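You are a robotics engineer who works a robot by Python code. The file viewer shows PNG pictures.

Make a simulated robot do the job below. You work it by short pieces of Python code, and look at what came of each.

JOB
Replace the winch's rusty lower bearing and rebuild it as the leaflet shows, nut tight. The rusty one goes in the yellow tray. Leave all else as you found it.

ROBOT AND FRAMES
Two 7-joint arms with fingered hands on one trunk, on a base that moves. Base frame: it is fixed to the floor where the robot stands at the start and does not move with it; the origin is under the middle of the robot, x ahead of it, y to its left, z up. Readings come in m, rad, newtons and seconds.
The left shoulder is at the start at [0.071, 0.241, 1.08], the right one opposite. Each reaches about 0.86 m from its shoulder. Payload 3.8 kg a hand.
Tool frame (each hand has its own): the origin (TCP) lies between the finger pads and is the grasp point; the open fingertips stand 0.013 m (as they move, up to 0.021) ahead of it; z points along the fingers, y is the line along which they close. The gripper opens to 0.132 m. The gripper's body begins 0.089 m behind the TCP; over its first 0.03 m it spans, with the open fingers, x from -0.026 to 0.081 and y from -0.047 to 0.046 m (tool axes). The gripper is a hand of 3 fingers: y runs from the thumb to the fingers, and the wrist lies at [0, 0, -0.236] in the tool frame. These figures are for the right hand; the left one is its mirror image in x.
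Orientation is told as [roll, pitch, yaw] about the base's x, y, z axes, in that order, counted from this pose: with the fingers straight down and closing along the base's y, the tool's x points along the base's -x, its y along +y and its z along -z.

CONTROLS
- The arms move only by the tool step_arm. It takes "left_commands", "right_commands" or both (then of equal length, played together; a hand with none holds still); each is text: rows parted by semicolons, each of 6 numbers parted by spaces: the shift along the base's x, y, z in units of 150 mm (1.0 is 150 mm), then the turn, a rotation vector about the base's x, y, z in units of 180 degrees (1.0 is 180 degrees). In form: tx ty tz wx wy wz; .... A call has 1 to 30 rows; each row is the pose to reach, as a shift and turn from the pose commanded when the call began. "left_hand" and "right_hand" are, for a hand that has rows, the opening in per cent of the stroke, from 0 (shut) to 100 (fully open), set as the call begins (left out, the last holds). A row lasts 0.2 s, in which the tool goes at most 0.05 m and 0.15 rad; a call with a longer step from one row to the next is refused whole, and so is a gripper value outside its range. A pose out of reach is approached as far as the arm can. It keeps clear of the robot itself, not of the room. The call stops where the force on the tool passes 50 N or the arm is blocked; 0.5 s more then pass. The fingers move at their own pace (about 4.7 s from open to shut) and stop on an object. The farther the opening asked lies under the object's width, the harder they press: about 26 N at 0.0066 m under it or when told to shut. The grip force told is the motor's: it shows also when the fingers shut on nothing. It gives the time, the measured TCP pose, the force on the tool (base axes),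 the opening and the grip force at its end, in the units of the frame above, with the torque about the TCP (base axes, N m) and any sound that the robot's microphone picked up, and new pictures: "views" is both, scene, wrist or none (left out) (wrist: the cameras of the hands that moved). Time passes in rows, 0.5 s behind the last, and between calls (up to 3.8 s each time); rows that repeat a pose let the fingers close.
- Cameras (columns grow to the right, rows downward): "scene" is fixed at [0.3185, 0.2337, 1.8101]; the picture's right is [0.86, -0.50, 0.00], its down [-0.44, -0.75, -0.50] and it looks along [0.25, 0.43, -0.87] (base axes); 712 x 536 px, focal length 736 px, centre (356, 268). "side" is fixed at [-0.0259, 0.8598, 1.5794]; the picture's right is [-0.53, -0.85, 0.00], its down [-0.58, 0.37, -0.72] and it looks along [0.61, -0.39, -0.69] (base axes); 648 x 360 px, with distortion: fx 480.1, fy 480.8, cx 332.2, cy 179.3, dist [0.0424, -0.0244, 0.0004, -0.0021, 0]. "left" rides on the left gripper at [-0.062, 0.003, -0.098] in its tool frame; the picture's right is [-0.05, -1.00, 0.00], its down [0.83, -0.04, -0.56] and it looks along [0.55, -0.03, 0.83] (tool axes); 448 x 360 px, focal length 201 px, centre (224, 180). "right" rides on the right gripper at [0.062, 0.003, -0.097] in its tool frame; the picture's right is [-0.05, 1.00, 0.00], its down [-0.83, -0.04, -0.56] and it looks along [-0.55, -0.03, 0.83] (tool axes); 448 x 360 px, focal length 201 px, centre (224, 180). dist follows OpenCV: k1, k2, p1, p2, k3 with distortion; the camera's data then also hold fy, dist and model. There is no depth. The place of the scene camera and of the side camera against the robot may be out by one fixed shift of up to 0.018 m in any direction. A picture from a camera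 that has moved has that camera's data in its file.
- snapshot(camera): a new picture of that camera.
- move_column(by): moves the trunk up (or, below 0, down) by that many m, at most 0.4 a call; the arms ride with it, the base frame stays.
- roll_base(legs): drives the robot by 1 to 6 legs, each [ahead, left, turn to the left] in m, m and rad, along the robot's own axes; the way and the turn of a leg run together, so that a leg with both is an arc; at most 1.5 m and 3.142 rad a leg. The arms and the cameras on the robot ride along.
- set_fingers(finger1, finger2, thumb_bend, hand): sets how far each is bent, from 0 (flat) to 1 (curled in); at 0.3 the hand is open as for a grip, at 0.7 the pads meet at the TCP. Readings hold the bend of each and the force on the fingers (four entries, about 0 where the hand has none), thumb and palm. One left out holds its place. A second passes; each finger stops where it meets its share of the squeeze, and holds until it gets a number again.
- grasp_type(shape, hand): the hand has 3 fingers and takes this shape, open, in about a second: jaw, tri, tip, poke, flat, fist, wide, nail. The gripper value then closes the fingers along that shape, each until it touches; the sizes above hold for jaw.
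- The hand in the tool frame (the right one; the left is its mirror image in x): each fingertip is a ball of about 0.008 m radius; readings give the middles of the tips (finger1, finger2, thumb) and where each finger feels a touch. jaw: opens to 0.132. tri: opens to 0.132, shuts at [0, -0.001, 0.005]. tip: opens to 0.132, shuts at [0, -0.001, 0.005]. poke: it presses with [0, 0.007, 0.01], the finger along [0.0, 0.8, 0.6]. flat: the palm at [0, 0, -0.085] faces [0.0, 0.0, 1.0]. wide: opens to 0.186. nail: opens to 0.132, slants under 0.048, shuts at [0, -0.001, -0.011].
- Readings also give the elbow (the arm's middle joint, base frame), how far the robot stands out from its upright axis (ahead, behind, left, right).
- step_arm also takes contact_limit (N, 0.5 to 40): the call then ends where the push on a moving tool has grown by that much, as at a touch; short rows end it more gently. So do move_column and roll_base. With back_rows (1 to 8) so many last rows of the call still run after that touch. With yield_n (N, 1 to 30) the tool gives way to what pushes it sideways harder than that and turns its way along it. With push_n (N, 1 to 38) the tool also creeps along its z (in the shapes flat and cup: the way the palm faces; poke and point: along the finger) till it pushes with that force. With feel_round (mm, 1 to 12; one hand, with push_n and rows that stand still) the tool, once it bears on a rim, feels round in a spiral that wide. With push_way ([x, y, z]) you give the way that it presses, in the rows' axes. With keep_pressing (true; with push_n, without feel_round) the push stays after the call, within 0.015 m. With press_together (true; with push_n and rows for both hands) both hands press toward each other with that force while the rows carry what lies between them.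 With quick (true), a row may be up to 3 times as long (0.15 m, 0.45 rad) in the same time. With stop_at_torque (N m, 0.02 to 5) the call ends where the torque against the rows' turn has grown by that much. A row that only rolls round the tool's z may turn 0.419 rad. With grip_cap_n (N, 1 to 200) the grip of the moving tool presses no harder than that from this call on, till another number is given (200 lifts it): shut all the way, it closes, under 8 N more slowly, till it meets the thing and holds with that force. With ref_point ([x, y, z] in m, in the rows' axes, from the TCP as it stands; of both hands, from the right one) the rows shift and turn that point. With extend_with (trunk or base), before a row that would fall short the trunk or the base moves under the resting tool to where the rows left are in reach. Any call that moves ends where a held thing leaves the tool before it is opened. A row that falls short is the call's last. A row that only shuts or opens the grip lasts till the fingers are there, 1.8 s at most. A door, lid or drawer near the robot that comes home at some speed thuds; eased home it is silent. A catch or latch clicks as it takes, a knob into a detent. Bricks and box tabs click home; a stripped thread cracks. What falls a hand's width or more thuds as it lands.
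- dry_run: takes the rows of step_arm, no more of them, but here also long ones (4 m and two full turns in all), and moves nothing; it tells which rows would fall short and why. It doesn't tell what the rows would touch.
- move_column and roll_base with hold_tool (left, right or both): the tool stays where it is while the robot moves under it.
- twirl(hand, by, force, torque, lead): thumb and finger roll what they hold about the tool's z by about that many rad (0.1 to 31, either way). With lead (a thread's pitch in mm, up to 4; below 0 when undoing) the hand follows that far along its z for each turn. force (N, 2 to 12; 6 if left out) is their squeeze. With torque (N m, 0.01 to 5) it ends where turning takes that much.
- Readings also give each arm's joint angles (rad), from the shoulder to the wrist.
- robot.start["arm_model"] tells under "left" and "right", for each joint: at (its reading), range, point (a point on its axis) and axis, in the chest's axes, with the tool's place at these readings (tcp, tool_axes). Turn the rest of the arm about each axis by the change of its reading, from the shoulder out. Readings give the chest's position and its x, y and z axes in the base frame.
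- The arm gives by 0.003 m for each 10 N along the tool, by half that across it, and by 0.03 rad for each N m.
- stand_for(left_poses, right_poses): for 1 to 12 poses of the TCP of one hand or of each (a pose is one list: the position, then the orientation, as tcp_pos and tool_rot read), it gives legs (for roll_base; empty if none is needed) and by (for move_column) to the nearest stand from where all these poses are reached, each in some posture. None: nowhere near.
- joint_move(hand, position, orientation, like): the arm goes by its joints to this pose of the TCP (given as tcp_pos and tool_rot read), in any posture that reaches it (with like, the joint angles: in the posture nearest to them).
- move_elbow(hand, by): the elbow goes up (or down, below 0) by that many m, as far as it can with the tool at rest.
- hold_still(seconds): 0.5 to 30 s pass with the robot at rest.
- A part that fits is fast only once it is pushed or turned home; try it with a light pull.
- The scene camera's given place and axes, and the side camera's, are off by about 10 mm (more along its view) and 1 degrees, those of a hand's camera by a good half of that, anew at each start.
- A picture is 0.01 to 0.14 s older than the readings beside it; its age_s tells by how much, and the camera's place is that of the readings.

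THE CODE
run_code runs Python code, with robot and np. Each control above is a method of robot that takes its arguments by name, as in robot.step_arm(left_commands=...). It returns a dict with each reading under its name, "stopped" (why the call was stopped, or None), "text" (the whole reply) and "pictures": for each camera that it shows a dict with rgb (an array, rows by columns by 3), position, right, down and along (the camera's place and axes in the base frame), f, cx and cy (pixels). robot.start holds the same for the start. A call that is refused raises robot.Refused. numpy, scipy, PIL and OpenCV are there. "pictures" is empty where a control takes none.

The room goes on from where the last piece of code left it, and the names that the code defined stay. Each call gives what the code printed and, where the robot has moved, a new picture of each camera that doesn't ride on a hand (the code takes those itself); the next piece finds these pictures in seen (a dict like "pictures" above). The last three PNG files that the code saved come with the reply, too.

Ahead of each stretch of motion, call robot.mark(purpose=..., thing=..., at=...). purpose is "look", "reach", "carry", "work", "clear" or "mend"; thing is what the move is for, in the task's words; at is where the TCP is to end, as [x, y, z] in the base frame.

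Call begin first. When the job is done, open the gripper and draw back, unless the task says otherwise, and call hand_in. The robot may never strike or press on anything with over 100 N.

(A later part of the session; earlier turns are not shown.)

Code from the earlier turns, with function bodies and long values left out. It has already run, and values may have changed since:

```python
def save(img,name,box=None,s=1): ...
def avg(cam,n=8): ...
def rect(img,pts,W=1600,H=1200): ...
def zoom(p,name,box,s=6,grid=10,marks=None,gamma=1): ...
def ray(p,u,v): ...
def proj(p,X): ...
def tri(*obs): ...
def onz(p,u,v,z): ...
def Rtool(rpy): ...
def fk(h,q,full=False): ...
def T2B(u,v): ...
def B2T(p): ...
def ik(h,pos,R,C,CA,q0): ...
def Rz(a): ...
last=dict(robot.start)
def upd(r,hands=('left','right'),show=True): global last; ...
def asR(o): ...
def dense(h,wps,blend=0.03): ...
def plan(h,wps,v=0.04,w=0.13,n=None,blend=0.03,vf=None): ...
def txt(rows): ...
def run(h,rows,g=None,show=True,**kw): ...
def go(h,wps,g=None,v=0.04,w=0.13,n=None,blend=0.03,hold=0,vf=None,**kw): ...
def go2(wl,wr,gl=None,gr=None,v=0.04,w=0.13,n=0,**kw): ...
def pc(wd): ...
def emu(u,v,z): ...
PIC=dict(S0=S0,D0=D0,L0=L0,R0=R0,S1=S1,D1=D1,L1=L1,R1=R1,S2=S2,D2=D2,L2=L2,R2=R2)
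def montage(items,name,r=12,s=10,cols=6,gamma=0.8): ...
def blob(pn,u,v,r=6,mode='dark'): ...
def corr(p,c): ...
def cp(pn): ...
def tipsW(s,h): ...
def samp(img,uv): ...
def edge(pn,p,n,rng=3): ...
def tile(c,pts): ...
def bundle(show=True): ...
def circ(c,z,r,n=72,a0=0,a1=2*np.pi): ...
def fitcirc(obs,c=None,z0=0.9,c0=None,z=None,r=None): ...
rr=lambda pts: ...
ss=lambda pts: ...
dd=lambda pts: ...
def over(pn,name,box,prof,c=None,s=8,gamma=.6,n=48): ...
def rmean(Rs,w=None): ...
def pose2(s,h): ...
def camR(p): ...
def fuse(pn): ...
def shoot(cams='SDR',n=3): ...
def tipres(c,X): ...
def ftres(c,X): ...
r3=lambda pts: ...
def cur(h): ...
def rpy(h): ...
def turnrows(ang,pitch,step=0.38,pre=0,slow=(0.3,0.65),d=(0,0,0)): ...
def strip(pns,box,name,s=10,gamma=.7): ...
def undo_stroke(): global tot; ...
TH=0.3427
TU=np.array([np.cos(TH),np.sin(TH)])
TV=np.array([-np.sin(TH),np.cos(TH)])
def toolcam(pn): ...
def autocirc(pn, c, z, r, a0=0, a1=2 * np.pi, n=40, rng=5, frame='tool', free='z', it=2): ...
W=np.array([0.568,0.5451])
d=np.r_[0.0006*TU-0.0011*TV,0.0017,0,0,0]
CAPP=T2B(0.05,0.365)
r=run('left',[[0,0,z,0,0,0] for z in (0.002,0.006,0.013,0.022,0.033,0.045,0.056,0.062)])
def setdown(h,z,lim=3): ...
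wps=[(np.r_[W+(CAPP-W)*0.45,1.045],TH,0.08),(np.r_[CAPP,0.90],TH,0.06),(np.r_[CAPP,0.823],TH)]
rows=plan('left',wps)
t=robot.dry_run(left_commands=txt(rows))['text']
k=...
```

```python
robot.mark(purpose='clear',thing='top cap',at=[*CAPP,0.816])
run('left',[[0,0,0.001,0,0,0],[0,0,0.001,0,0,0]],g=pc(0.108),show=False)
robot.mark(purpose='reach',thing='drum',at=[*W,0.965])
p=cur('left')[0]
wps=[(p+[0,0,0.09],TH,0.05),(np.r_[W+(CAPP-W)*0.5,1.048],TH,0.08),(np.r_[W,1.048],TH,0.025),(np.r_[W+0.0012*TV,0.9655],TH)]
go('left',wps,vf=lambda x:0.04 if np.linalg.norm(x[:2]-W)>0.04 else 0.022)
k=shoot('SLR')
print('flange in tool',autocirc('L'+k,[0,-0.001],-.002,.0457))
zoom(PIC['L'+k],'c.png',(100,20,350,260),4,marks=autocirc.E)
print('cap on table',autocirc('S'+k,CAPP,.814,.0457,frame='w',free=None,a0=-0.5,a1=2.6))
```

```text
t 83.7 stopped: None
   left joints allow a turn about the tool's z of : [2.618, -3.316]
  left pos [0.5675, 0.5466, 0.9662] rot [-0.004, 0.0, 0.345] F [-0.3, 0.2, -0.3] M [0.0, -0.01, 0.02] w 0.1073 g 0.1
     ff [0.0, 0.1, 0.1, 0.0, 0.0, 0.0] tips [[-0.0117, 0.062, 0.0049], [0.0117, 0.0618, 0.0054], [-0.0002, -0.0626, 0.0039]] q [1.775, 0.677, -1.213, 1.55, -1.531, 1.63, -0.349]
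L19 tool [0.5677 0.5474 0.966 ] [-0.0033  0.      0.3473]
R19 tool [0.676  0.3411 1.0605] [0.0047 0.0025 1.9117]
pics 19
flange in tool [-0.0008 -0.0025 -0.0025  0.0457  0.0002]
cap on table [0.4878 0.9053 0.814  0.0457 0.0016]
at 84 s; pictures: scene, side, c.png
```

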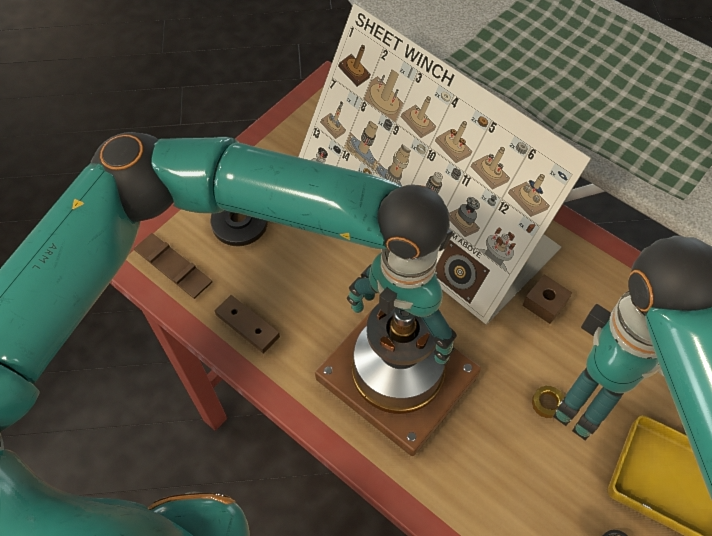

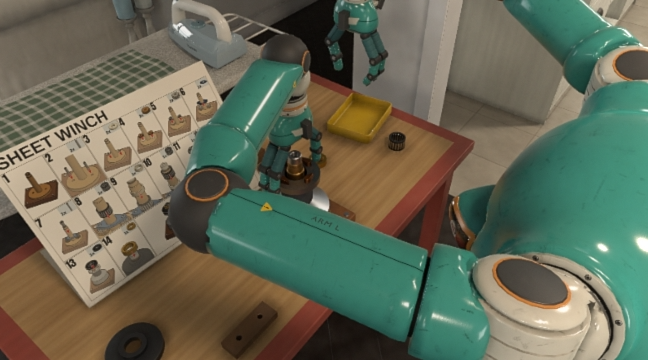

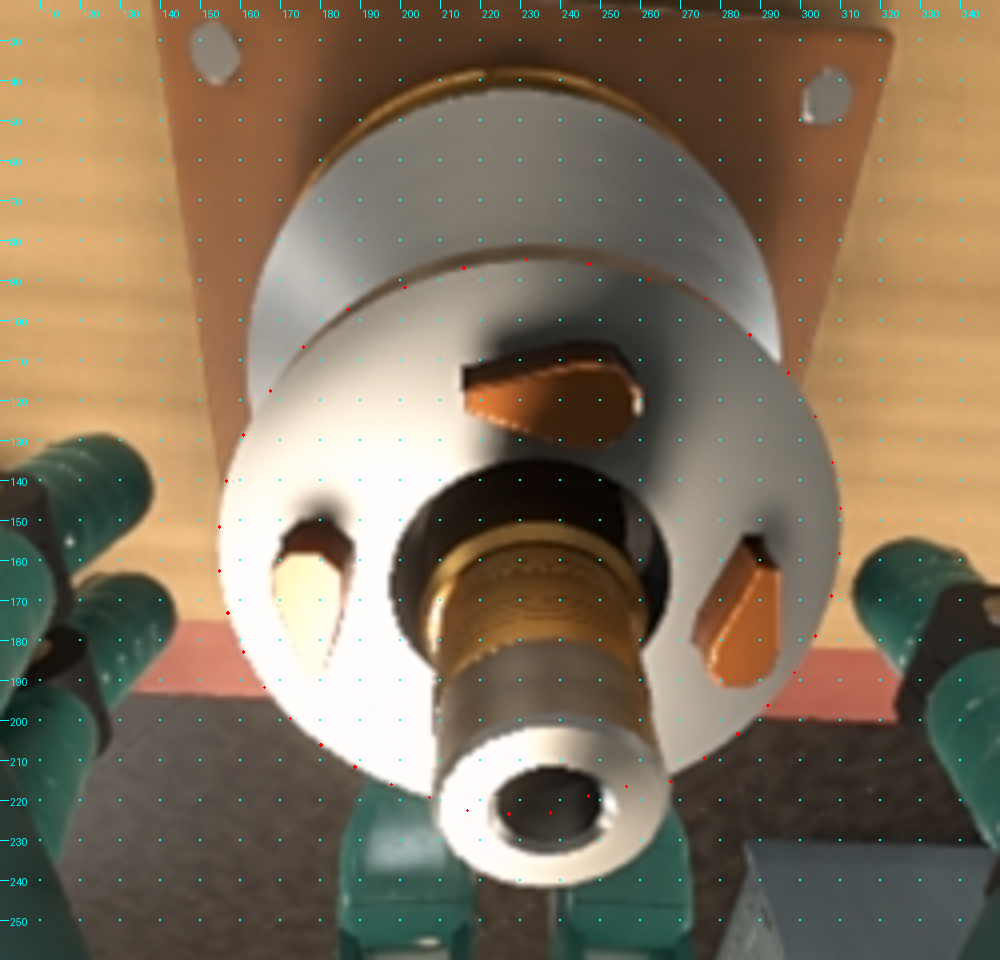

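```python
d=np.r_[0.0008*TU-0.0011*TV,-0.0005,0,0,0]
r=run('left',[d]*5,g=0,grip_cap_n=200)
k=shoot('L');kdr0=k
print('flange in tool',autocirc('L'+k,[0,-0.001],-.003,.0457))
DRP=T2B(0.04,0.205)
robot.mark(purpose='carry',thing='drum',at=[*DRP,0.923])
r=run('left',[[0,0,z,0,0,0] for z in (0.002,0.006,0.012,0.02)],contact_limit=18)
k=shoot('SLR')
print('flange in tool',autocirc('L'+k,[0,-0.001],-.003,.0457))
zoom(PIC['L'+k],'c.png',(100,20,350,260),4,marks=autocirc.E)
zoom(PIC['R'+k],'a.png',(200,160,310,310),7,gamma=.6)
```

```text
t 85.2 stopped: None
   left_mean force : [-0.2, 0.3, -0.06]
   left_touch : [[-0.0103, 0.0425, 0.0049], [0.0096, 0.0446, 0.005], [0.0002, -0.047, 0.0042]]
   right_mean force : [0.12, -0.05, 0.1]
   left joints allow a turn about the tool's z of : [2.618, -3.316]
  left pos [0.5697, 0.5472, 0.9654] rot [-0.004, 0.0, 0.345] F [0.2, 0.9, 0.6] M [-0.03, 0.0, -0.02] w 0.0835 g 26.0
     ff [8.0, 7.8, 0.0, 0.0, 14.5, 0.0] tips [[-0.0112, 0.0484, 0.0048], [0.0121, 0.0486, 0.0052], [0.0002, -0.0532, 0.0037]] q [1.775, 0.672, -1.215, 1.541, -1.531, 1.63, -0.353]
L20 tool [0.5695 0.5467 0.9649] [-0.0031  0.0006  0.3474]
pics 20
flange in tool [ 0.0003 -0.0011 -0.0025  0.0457  0.0002]
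t 86.5 stopped: None
   left_touch : [[-0.0107, 0.0436, 0.0053], [0.0099, 0.0434, 0.0047], [-0.0003, -0.0465, 0.0026]]
   left joints allow a turn about the tool's z of : [2.618, -3.316]
  left pos [0.5693, 0.5454, 0.9858] rot [-0.004, 0.0, 0.345] F [0.3, 0.0, -8.9] M [0.01, -0.03, -0.03] w 0.0803 g 26.4
     ff [12.8, 13.1, 0.0, 0.1, 25.4, 0.0] tips [[-0.0119, 0.0481, 0.0053], [0.0121, 0.0486, 0.0052], [-0.0004, -0.0511, 0.0043]] q [1.806, 0.674, -1.197, 1.532, -1.504, 1.66, -0.353]
L21 tool [0.5695 0.5457 0.9857] [-0.0032  0.0009  0.3464]
R21 tool [0.6765 0.3411 1.0608] [0.004  0.0025 1.9112]
pics 21
flange in tool [ 0.0004 -0.0012 -0.0017  0.0457  0.0001]
at 87 s; pictures: scene, side, c.png, a.png
```

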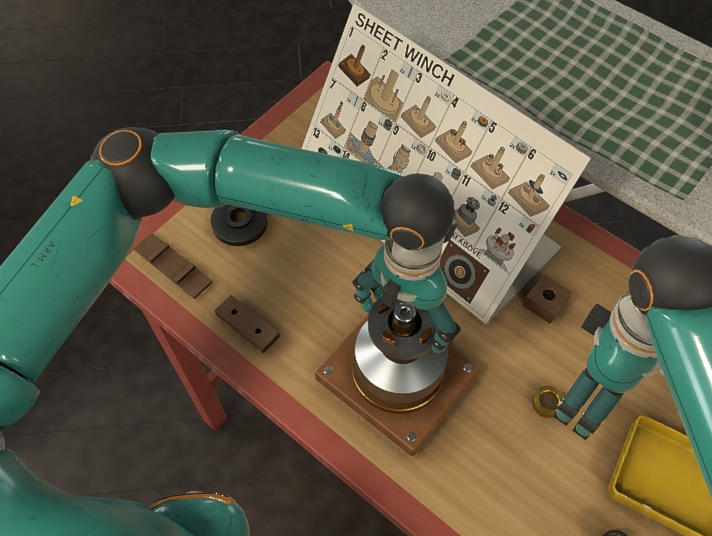

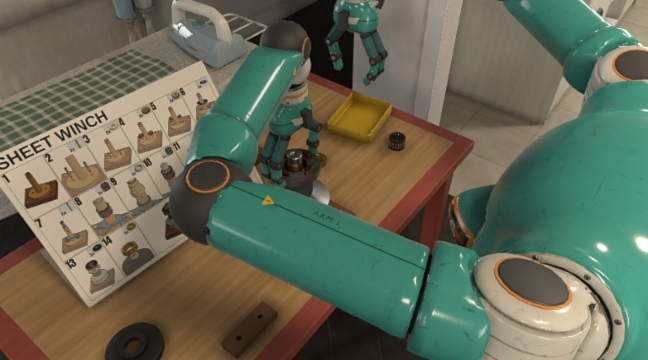

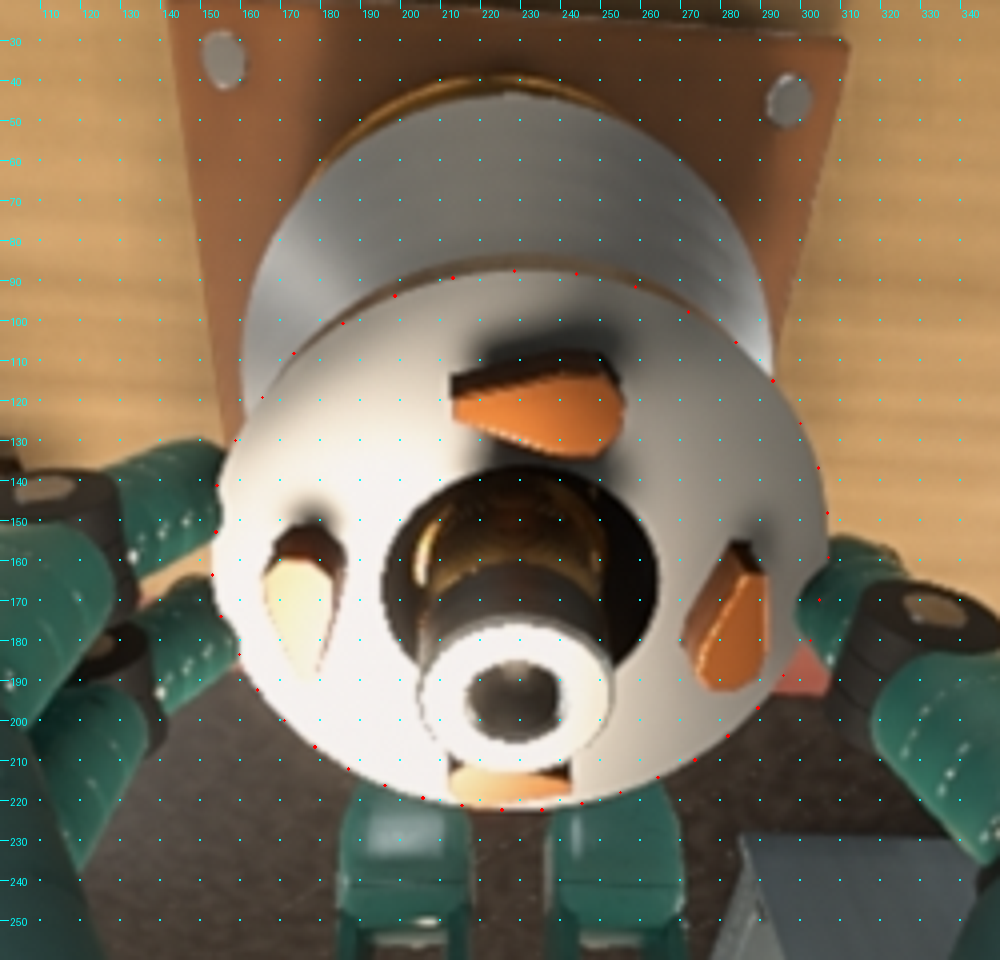

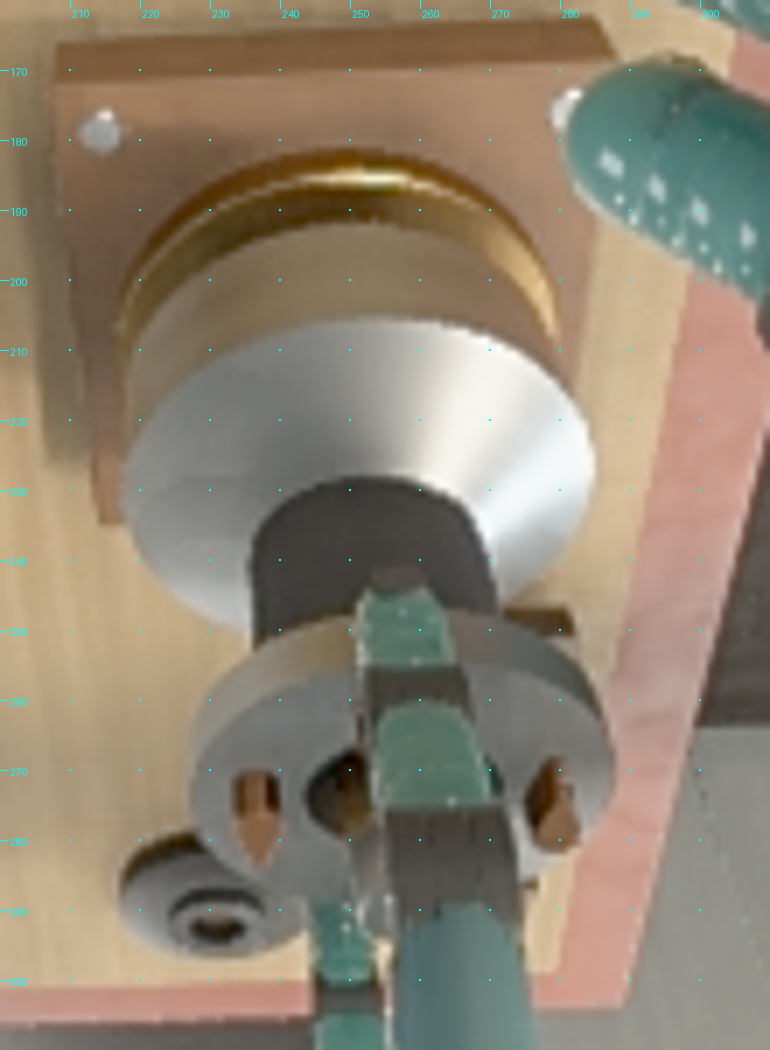

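```python
p,R=cur('left')
rows=plan('left',[(p+[0,0,0.167],R)],v=0.016)
t=robot.dry_run(left_commands=txt(rows))['text'];print(t)
if 'every row' in t:
    run('left',rows)
    k=shoot('SDLR');kdr1=k
    print('flange in tool',autocirc('L'+k,[0,-0.001],-.002,.0457))
    zoom(PIC['R'+k],'a.png',(190,160,330,360),6,gamma=.7)
    zoom(PIC['S'+k],'b.png',(330,230,480,420),6,gamma=.7)
```

```text
every row is in reach
left fingertips at the last pose, as now bent (base frame): [[0.565, 0.594, 1.147], [0.542, 0.587, 1.147], [0.588, 0.496, 1.149]]
t 89.6 stopped: None
   left_touch : [[-0.0102, 0.0431, 0.0046], [0.0104, 0.0441, 0.0046], [0.0001, -0.0471, 0.0025]]
   left joints allow a turn about the tool's z of : [2.443, -4.014]
  left pos [0.571, 0.5457, 1.1524] rot [-0.004, 0.0, 0.345] F [0.2, 0.5, -9.2] M [0.0, 0.0, 0.0] w 0.0803 g 26.3
     ff [12.8, 12.9, 0.0, 0.1, 25.5, 0.1] tips [[-0.0119, 0.0481, 0.0053], [0.0121, 0.0486, 0.0052], [-0.0004, -0.0511, 0.0043]] q [2.189, 0.705, -1.283, 1.295, -1.194, 1.801, -0.475]
L22 tool [0.5698 0.546  1.1529] [-0.0034  0.0001  0.3463]
R22 tool [0.6767 0.3413 1.0604] [0.0043 0.0025 1.9113]
pics 22
flange in tool [ 0.0006 -0.0013 -0.0016  0.0457  0.0001]
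at 90 s; pictures: scene, side, a.png, b.png
```

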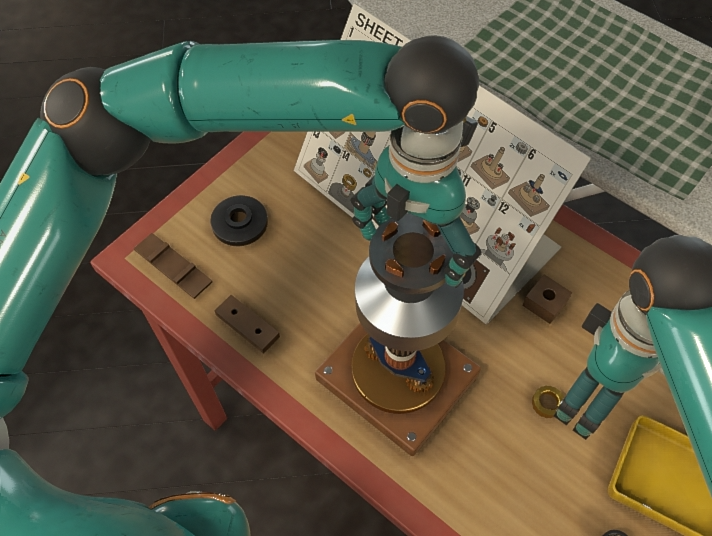

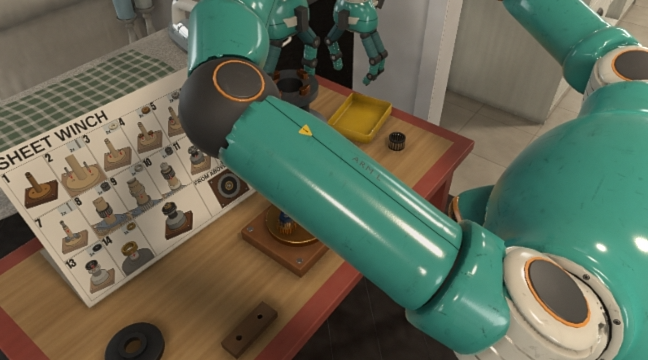

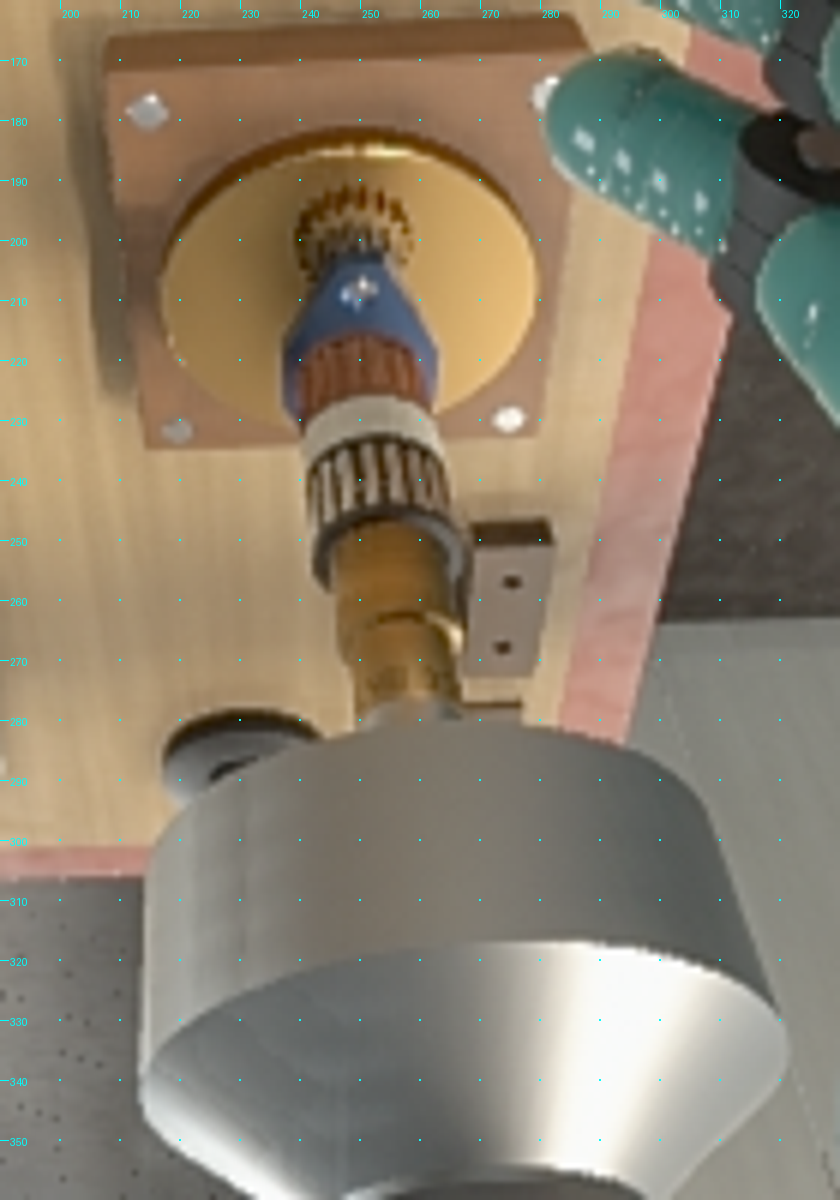

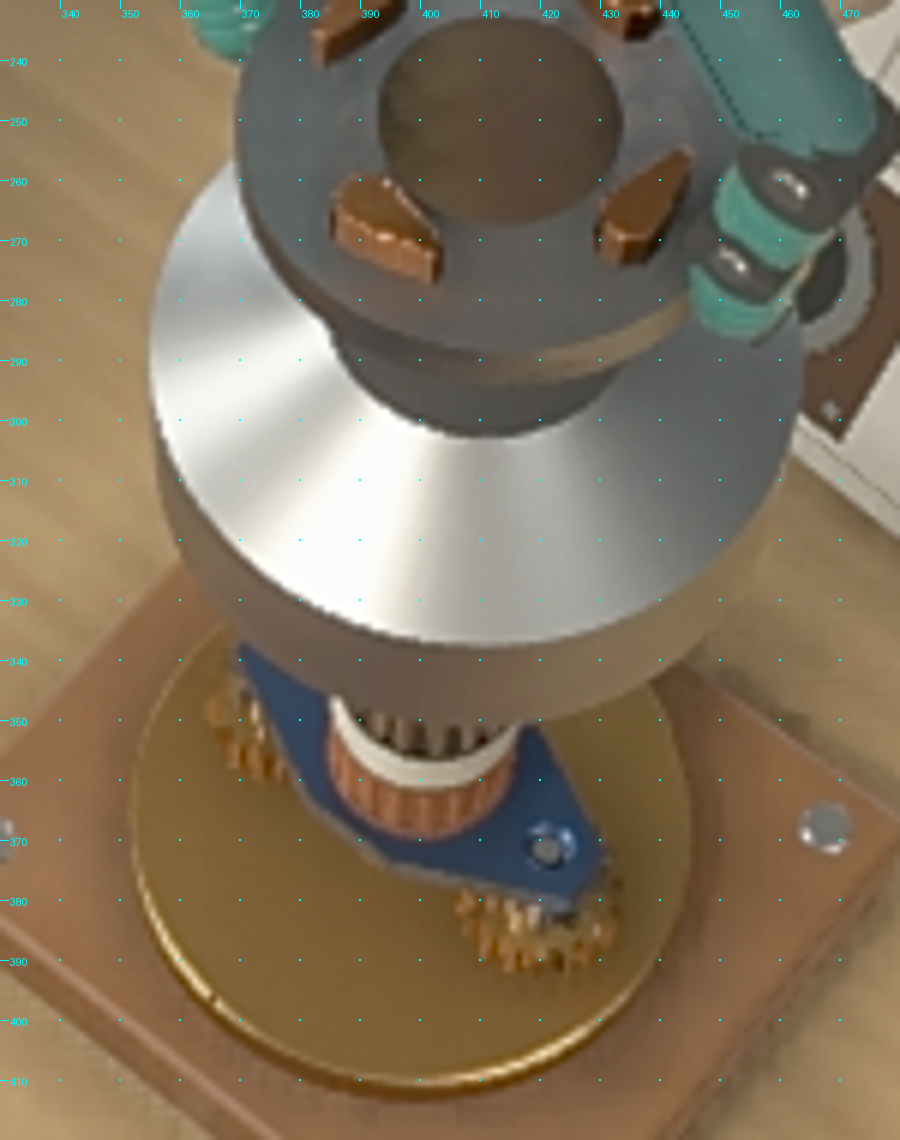

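```python
p,RD=cur('left');PDR=p.copy()
wps=[(np.r_[W+(DRP-W)*0.92,1.155],RD,0.07),(np.r_[DRP,1.0],RD,0.05),(np.r_[DRP,0.933],RD)]
rows=plan('left',wps,v=0.028)
t=robot.dry_run(left_commands=txt(rows))['text'];print(t)
if 'every row' in t:
    run('left',rows)
    setdown('left',0.921,lim=6)
    k=shoot('SDLR');kdr2=k
    print('flange in tool',autocirc('L'+k,[0,-0.001],-.002,.0457))
    stack=[(1.011,.013),(.973,.016),(.943,.021),(.916,.021),(.903,.021),(.876,.021)]
    over('R'+k,'a.png',(210,175,300,305),stack,s=9,gamma=.7,n=30)
    over('S'+k,'b.png',(350,290,450,415),stack,s=9,gamma=.7,n=30)
```

```text
every row is in reach
left fingertips at the last pose, as now bent (base frame): [[0.532, 0.8, 0.927], [0.509, 0.793, 0.927], [0.555, 0.702, 0.929]]
t 93.8 stopped: None
   left_touch : [[-0.0097, 0.0434, 0.0044], [0.0098, 0.0438, 0.0053], [-0.0004, -0.0466, 0.0018]]
   left joints allow a turn about the tool's z of : [2.094, -3.84]
  left pos [0.5386, 0.7502, 0.9317] rot [-0.004, 0.0, 0.345] F [-0.3, -0.3, -8.8] M [0.01, 0.01, 0.03] w 0.0803 g 26.0
     ff [12.8, 13.0, 0.0, 0.1, 25.7, 0.1] tips [[-0.0119, 0.0481, 0.0053], [0.0121, 0.0486, 0.0052], [-0.0004, -0.0511, 0.0043]] q [1.724, 1.098, -1.414, 1.548, -1.442, 1.442, -0.787]
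t 94.9 stopped: None
   left_touch : [[-0.0096, 0.0428, 0.0058], [0.0098, 0.0442, 0.005], [-0.0005, -0.0466, 0.002]]
   left joints allow a turn about the tool's z of : [2.094, -3.84]
  left pos [0.5376, 0.7514, 0.923] rot [-0.004, 0.002, 0.345] F [-0.2, 0.4, -8.4] M [0.01, -0.02, -0.02] w 0.0803 g 26.0
     ff [12.8, 13.0, 0.0, 0.1, 25.6, 0.0] tips [[-0.0119, 0.0481, 0.0053], [0.0121, 0.0486, 0.0052], [-0.0004, -0.0511, 0.0043]] q [1.71, 1.096, -1.417, 1.553, -1.452, 1.428, -0.782]
L23 tool [0.5371 0.7509 0.9229] [-0.0024  0.0016  0.3472]
R23 tool [0.6766 0.3415 1.06  ] [0.005  0.0026 1.9114]
pics 23
flange in tool [ 0.0005 -0.0013 -0.0014  0.0457  0.0002]
at 95 s; pictures: scene, side, a.png, b.png
```

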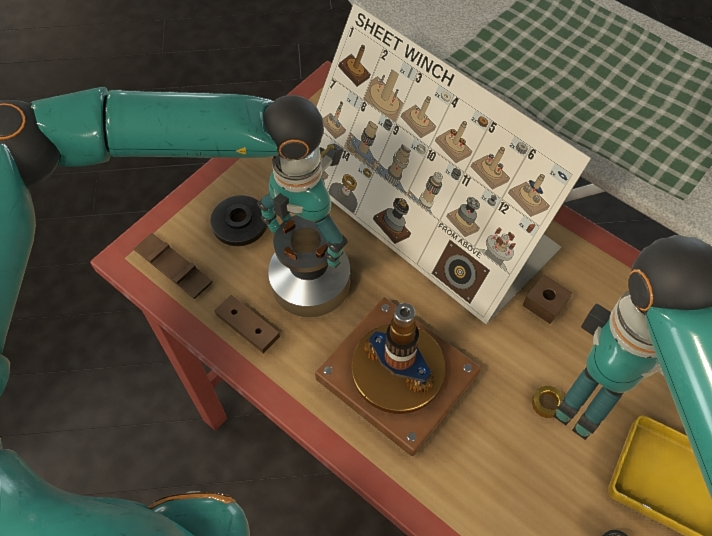

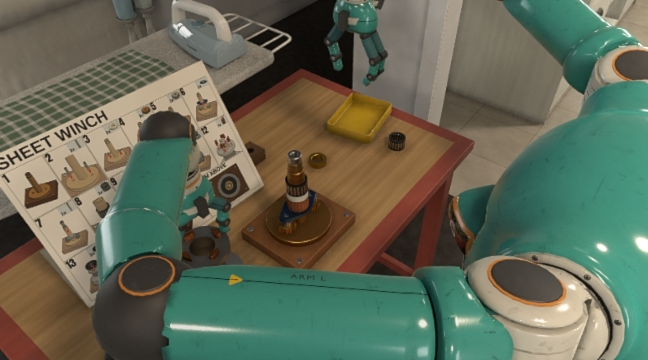

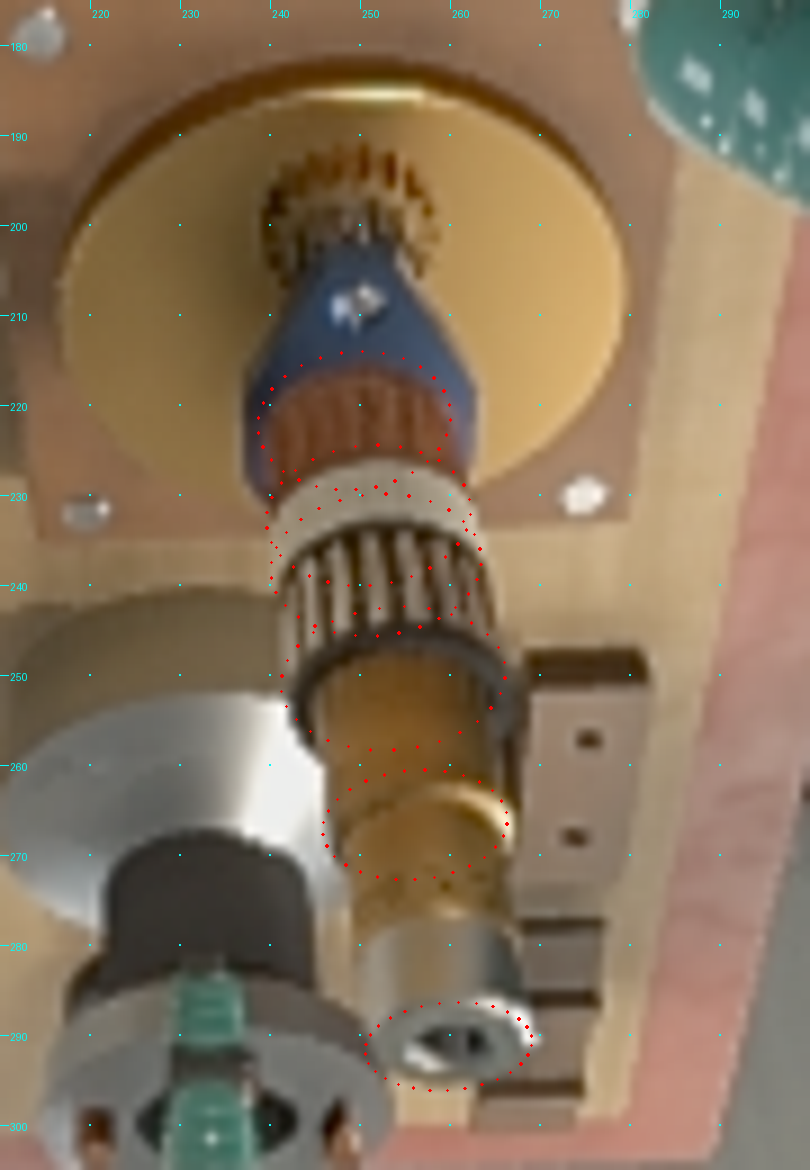

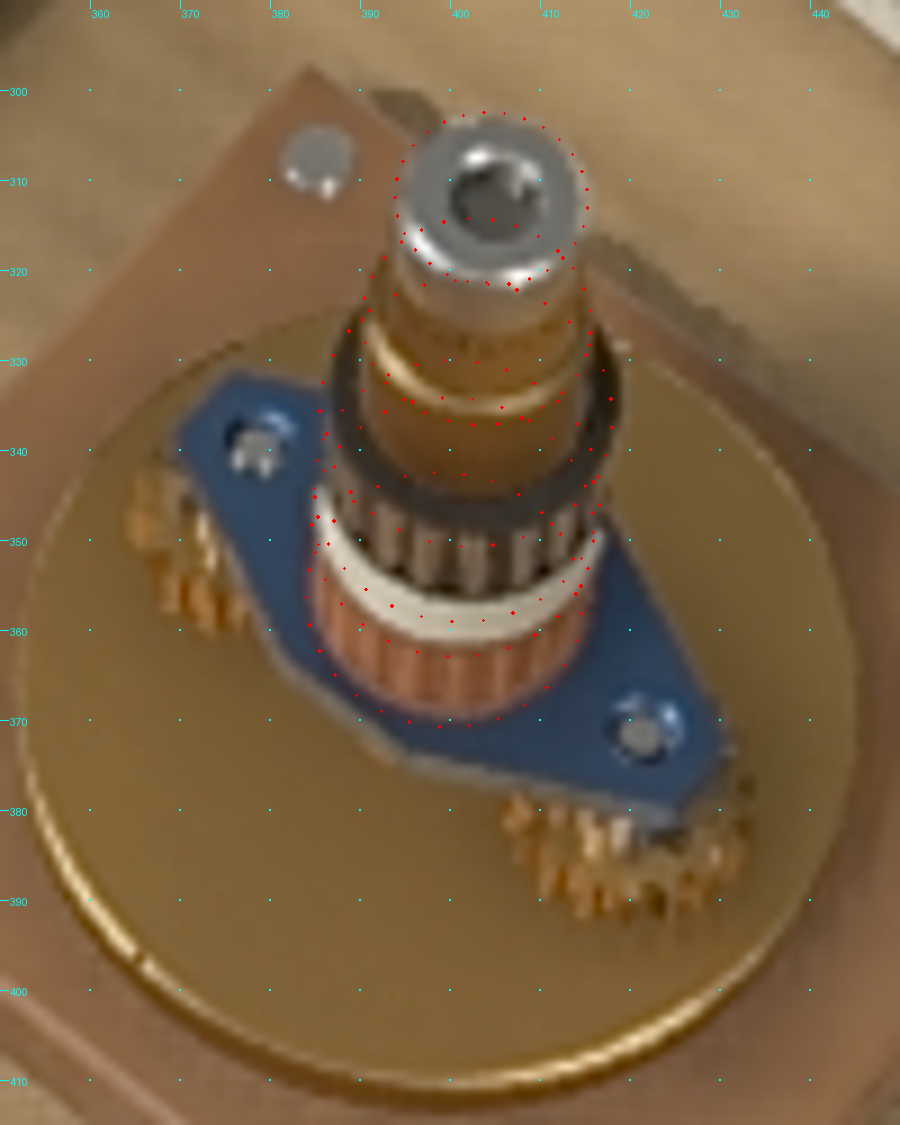

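```python
r=run('left',[[0,0,-z,0,0,0] for z in (0.0015,0.003,0.004)],contact_limit=7)
r23=lambda pts:[('R23',210+x/9,175+y/9) for x,y in pts]
s23=lambda pts:[('S23',350+x/9,290+y/9) for x,y in pts]
print('up top',fitcirc(r23([(290,715),(522,700),(405,632)])+s23([(331,395),(622,395),(472,528)]),W,z0=.95))
for n,a,b in [('sp top',(385,520),(468,598)),('low top',(375,459),(462,643)),('low bot',(365,366),(455,718))]:
    print(n,fitcirc(r23([a]),W,z0=.91,r=.0205),fitcirc(s23([b]),W,z0=.91,r=.0205))
print('shoulder',fitcirc(r23([(420,785)])+s23([(480,410),(364,315)]),W,z0=.97))
def boxpts(lo,hi,n=8):
    P=[]
    for ax in range(3):
        o=[i for i in range(3) if i!=ax]
        for a in (lo,hi):
            for b in (lo,hi):
                for t in np.linspace(lo[ax],hi[ax],n):
                    x=[0,0,0];x[ax]=t;x[o[0]]=a[o[0]];x[o[1]]=b[o[1]];P.append(x)
    return np.array(P)
zoom(PIC['D3'],'a.png',(240,50,330,190),8,gamma=.6)
zoom(PIC['S3'],'b.png',(345,215,465,350),8,gamma=.6)
zoom(PIC['S13'],'c.png',(545,285,680,445),7,gamma=.6)
```

```text
t 95.7 stopped: None
   left_touch : [[-0.0096, 0.0429, 0.005], [0.0101, 0.0438, 0.0043], [0.0, -0.0472, 0.0017]]
   left joints allow a turn about the tool's z of : [2.094, -3.84]
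  left pos [0.5382, 0.7501, 0.9223] rot [-0.004, 0.0, 0.345] F [-1.6, 0.7, -2.8] M [-0.04, 0.0, -0.01] w 0.0803 g 25.9
     ff [12.7, 13.3, 0.0, 0.1, 25.4, 0.0] tips [[-0.0119, 0.0481, 0.0053], [0.0121, 0.0486, 0.0052], [-0.0004, -0.0511, 0.0043]] q [1.707, 1.094, -1.417, 1.552, -1.452, 1.424, -0.784]
up top {'c': array([0.568 , 0.5451]), 'z': 0.9491, 'r': 0.0212, 'rms': 0.0012}
sp top {'c': array([0.568 , 0.5451]), 'z': 0.8864, 'r': 0.0205, 'rms': 0.0} {'c': array([0.568 , 0.5451]), 'z': 0.9234, 'r': 0.0205, 'rms': 0.0}
low top {'c': array([0.568 , 0.5451]), 'z': 0.9063, 'r': 0.0205, 'rms': 0.0} {'c': array([0.568 , 0.5451]), 'z': 0.9069, 'r': 0.0205, 'rms': 0.0}
low bot {'c': array([0.568 , 0.5451]), 'z': 0.8383, 'r': 0.0205, 'rms': 0.0} {'c': array([0.568 , 0.5451]), 'z': 0.8782, 'r': 0.0205, 'rms': 0.0}
shoulder {'c': array([0.568 , 0.5451]), 'z': 0.9591, 'r': 0.0111, 'rms': 0.0041}
at 96 s; pictures: scene, side, a.png, b.png, c.png
```

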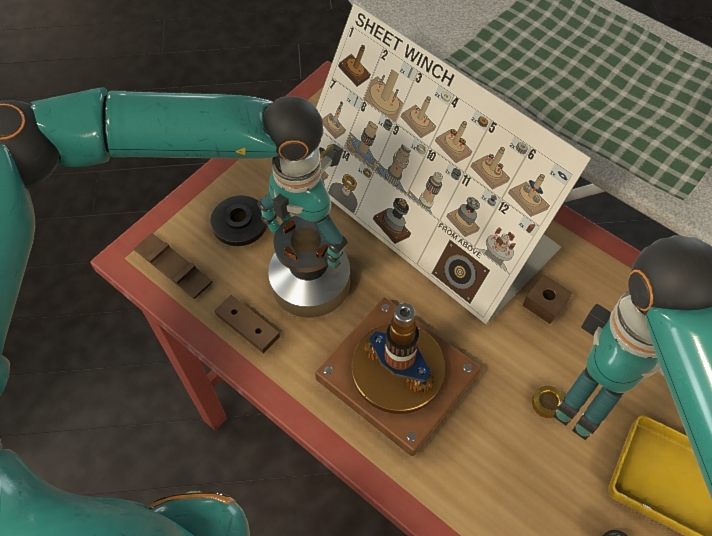

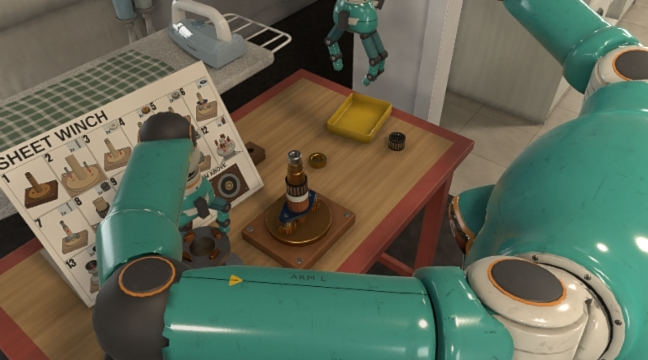

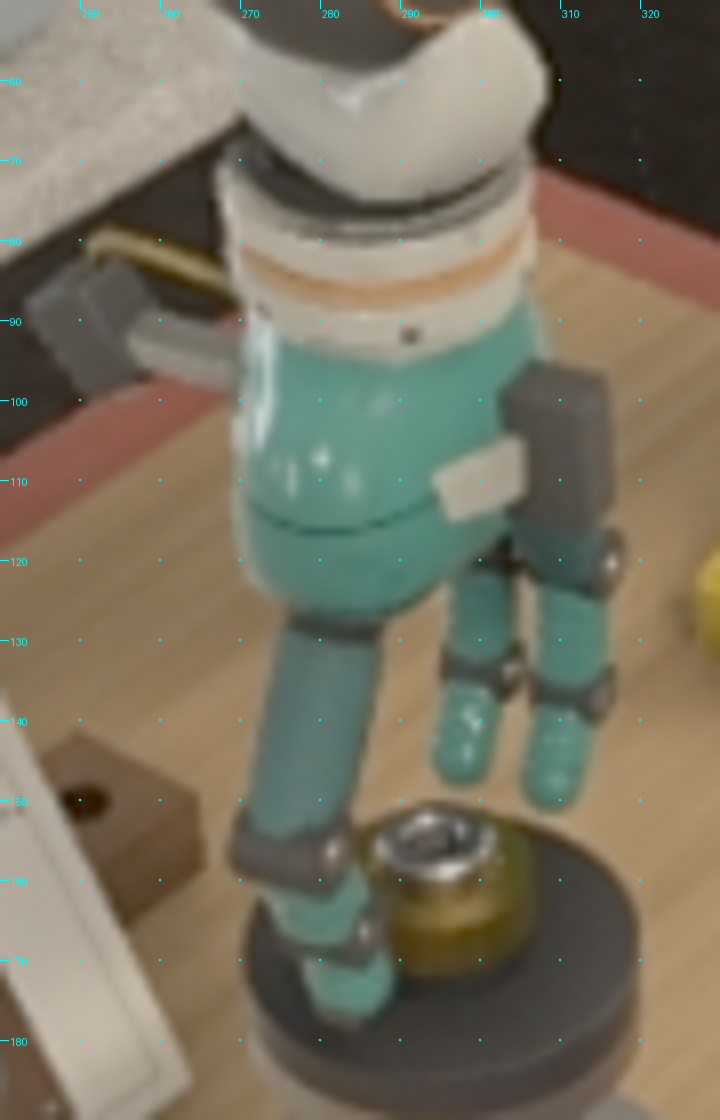

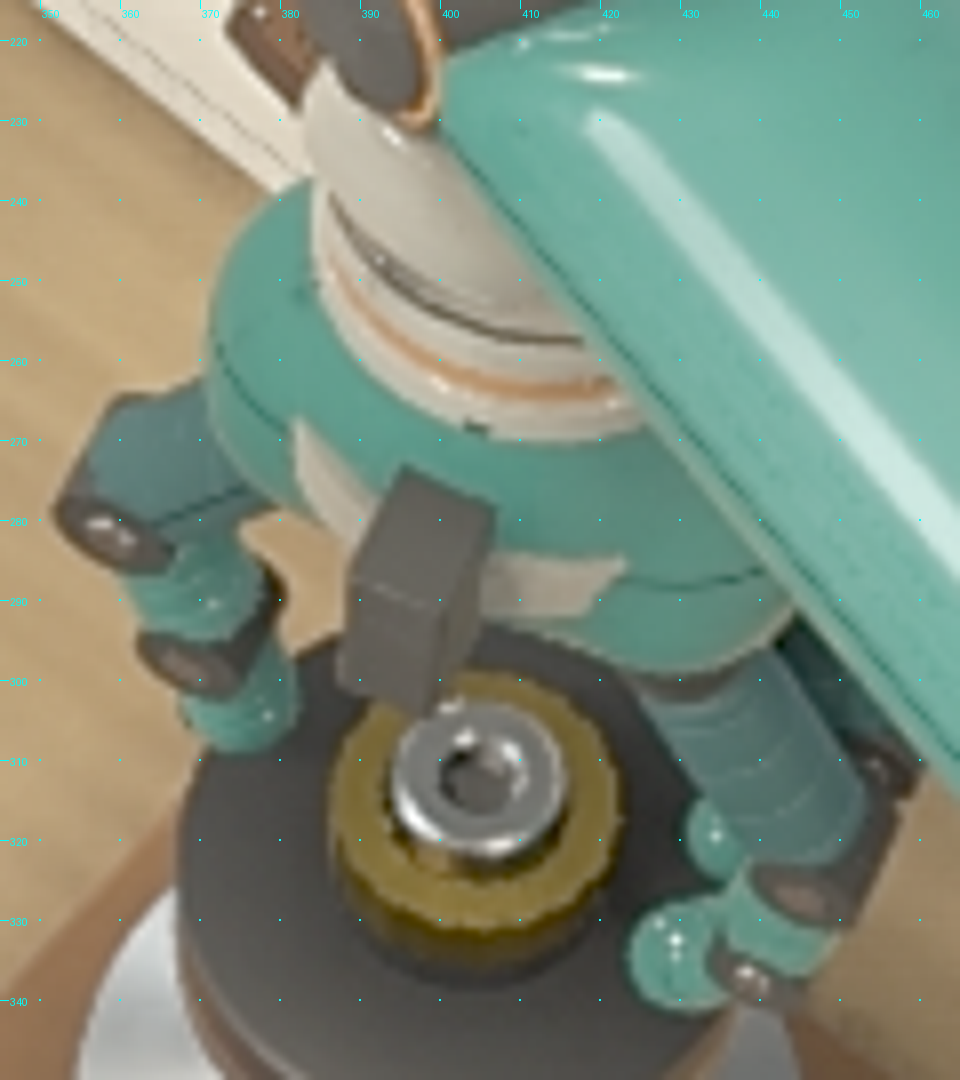

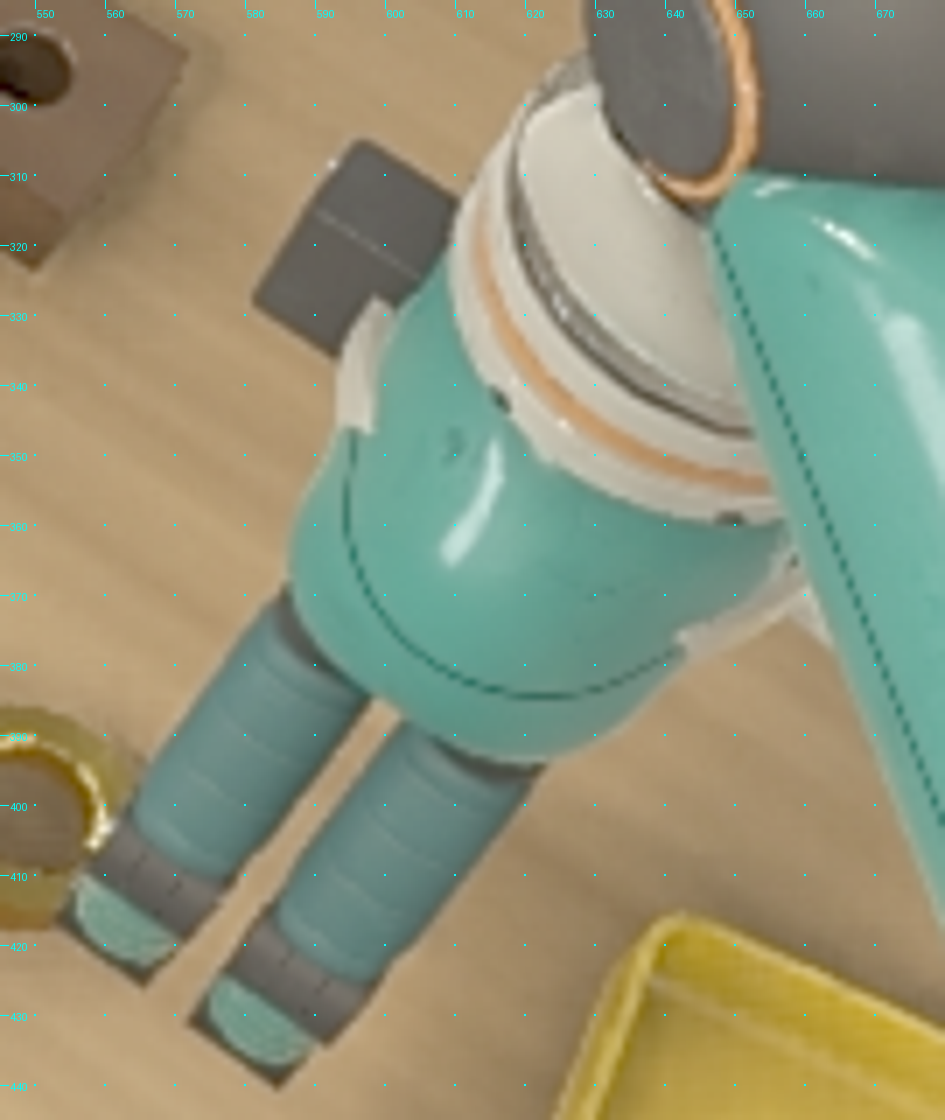

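```python
def intool(pn,tool):
    p=cp(pn);tp,tR=tool;q=dict(p);q['position']=tR.T@(p['position']-tp)
    for k in ['right','down','along']: q[k]=tR.T@p[k]
    return q
def onax(p,u,v,ax,val):
    o,d=ray(p,u,v);return o+d*(val-o[ax])/d[ax]
s=intool('S3',PIC['R3']['tool']);d_=intool('D3',PIC['R3']['tool']);s13=intool('S13',PIC['R13']['tool'])
print('top outer thumb',tri((s,345+350/8,215+585/8),(d_,240+590/8,50+410/8)))
print('bot outer thumb',tri((s,345+335/8,215+680/8),(d_,240+590/8,50+537/8)))
print('top inner thumb',tri((s,345+405/8,215+465/8),(d_,240+503/8,50+390/8)))
for x,y in [(252,298),(318,212),(360,140)]: print(onax(s13,545+x/7,285+y/7,1,0.006))
for x,y in [(27,305),(95,397),(120,262)]: print('cam',onax(d_,240+x/8,50+y/8,1,-0.006))
# heights of the stack from the right camera's side view
def near_z(pn,u,v,r,c=None):
    o,d=ray(cp(pn),u,v);c=W if c is None else c
    a=d[:2]@d[:2];b=2*d[:2]@(o[:2]-c);cc=(o[:2]-c)@(o[:2]-c)-r*r
    return (o+d*(-b-np.sqrt(b*b-4*a*cc))/(2*a))[2]
for n,a,b,rr_ in [('up top',(405,632),(472,528),.0205),('sp top',(385,520),(468,598),.0205),('low top',(375,459),(462,643),.0205),('low bot',(365,366),(455,718),.0205),('shoulder',(420,785),(480,410),.015)]:
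    print(n,near_z(*r23([a])[0],rr_),near_z(*s23([b])[0],rr_))
t=toolcam('R3')
print('thumb PIP,DIP',onax(t,76,222,0,.012),onax(t,140.5,176,0,.011))
t=toolcam('R11')
print('thumb DIP',onax(t,161,174.5,0,.011),'finger DIP',onax(t,315,143.5,0,.022),'PIP',onax(t,406,183.5,0,.023))
print('palm edge',[onax(toolcam('L2'),235,332,0,x) for x in (-.026,-.013,0,.013,.026)])
```

```text
top outer thumb (array([-0.0466, -0.005 , -0.1355]), [0.00014968286525867417, 0.0001496828652586768])
bot outer thumb (array([-0.0459, -0.0066, -0.1059]), [0.0005510348253462452, 0.000551034825346207])
top inner thumb (array([-0.0277, -0.0058, -0.1358]), [0.00046210017809672634, 0.00046210017809674694])
[-0.0452  0.006  -0.1069]
[-0.0437  0.006  -0.1353]
[-0.0439  0.006  -0.1558]
cam [ 0.0816 -0.006  -0.1271]
cam [ 0.0681 -0.006  -0.108 ]
cam [ 0.0573 -0.006  -0.1435]
up top 0.9481962349235789 0.948214816866108
sp top 0.9220823609301283 0.9234293617280049
low top 0.9063282034809677 0.9069090157918775
low bot 0.8798703437254893 0.878215046431064
shoulder 0.975179859549594 0.9757527404292546
thumb PIP,DIP [ 0.012  -0.0564 -0.0498] [ 0.011  -0.0444 -0.0188]
thumb DIP [ 0.011  -0.0346 -0.0182] finger DIP [ 0.022   0.0382 -0.0149] PIP [ 0.023   0.0528 -0.0498]
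palm edge [array([-0.026 ,  0.0027, -0.0928]), array([-0.013 ,  0.0014, -0.0885]), array([ 0.    ,  0.0001, -0.0843]), array([ 0.013 , -0.0012, -0.08  ]), array([ 0.026 , -0.0026, -0.0757])]
at 96 s; pictures: none, as the robot has not moved
```

```python
YB=TH+np.pi/2
def slowW(x): return 0.04 if np.linalg.norm(x[:2]-W)>0.04 else 0.022
robot.mark(purpose='reach',thing='upper bearing',at=[*W,0.9415])
go('right',[(np.r_[W,1.05],YB,0.025),(np.r_[W,0.9415],YB)],vf=slowW,g=pc(0.058))
k=shoot('SDR')
print('brg in tool',autocirc('R'+k,[0,0],-.007,.0205,a0=-1.9,a1=1.9,free='r'))
zoom(PIC['R'+k],'a.png',(140,80,330,300),5,marks=autocirc.E,gamma=.7)
zoom(PIC['D'+k],'b.png',(250,110,350,240),8,gamma=.7)
print(last['left_contact_force'])
```

```text
t 98.8 stopped: None
   left_touch : [[-0.0096, 0.0434, 0.006], [0.0098, 0.044, 0.0051], [0.0002, -0.0474, 0.0032]]
   right joints allow a turn about the tool's z of : [4.712, -1.047]
  right pos [0.5675, 0.5438, 0.9404] rot [0.0, 0.0, 1.912] F [-0.3, -0.3, -0.3] M [-0.02, -0.03, -0.03] w 0.0572 g 0.1
     ff [0.0, 0.1, 0.0, 0.0, 0.0, 0.0] tips [[0.012, 0.0361, 0.0054], [-0.0123, 0.0373, 0.0044], [0.0002, -0.0385, 0.0037]] q [1.798, 0.513, -1.257, 1.421, 1.578, -1.592, -1.82]
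R24 tool [0.568  0.544  0.9407] [0.0001 0.0002 1.9115]
pics 24
brg in tool [-0.0009 -0.0009 -0.007   0.0214  0.0001]
[-0.7, -0.3, -3.4]
at 99 s; pictures: scene, side, a.png, b.png
```

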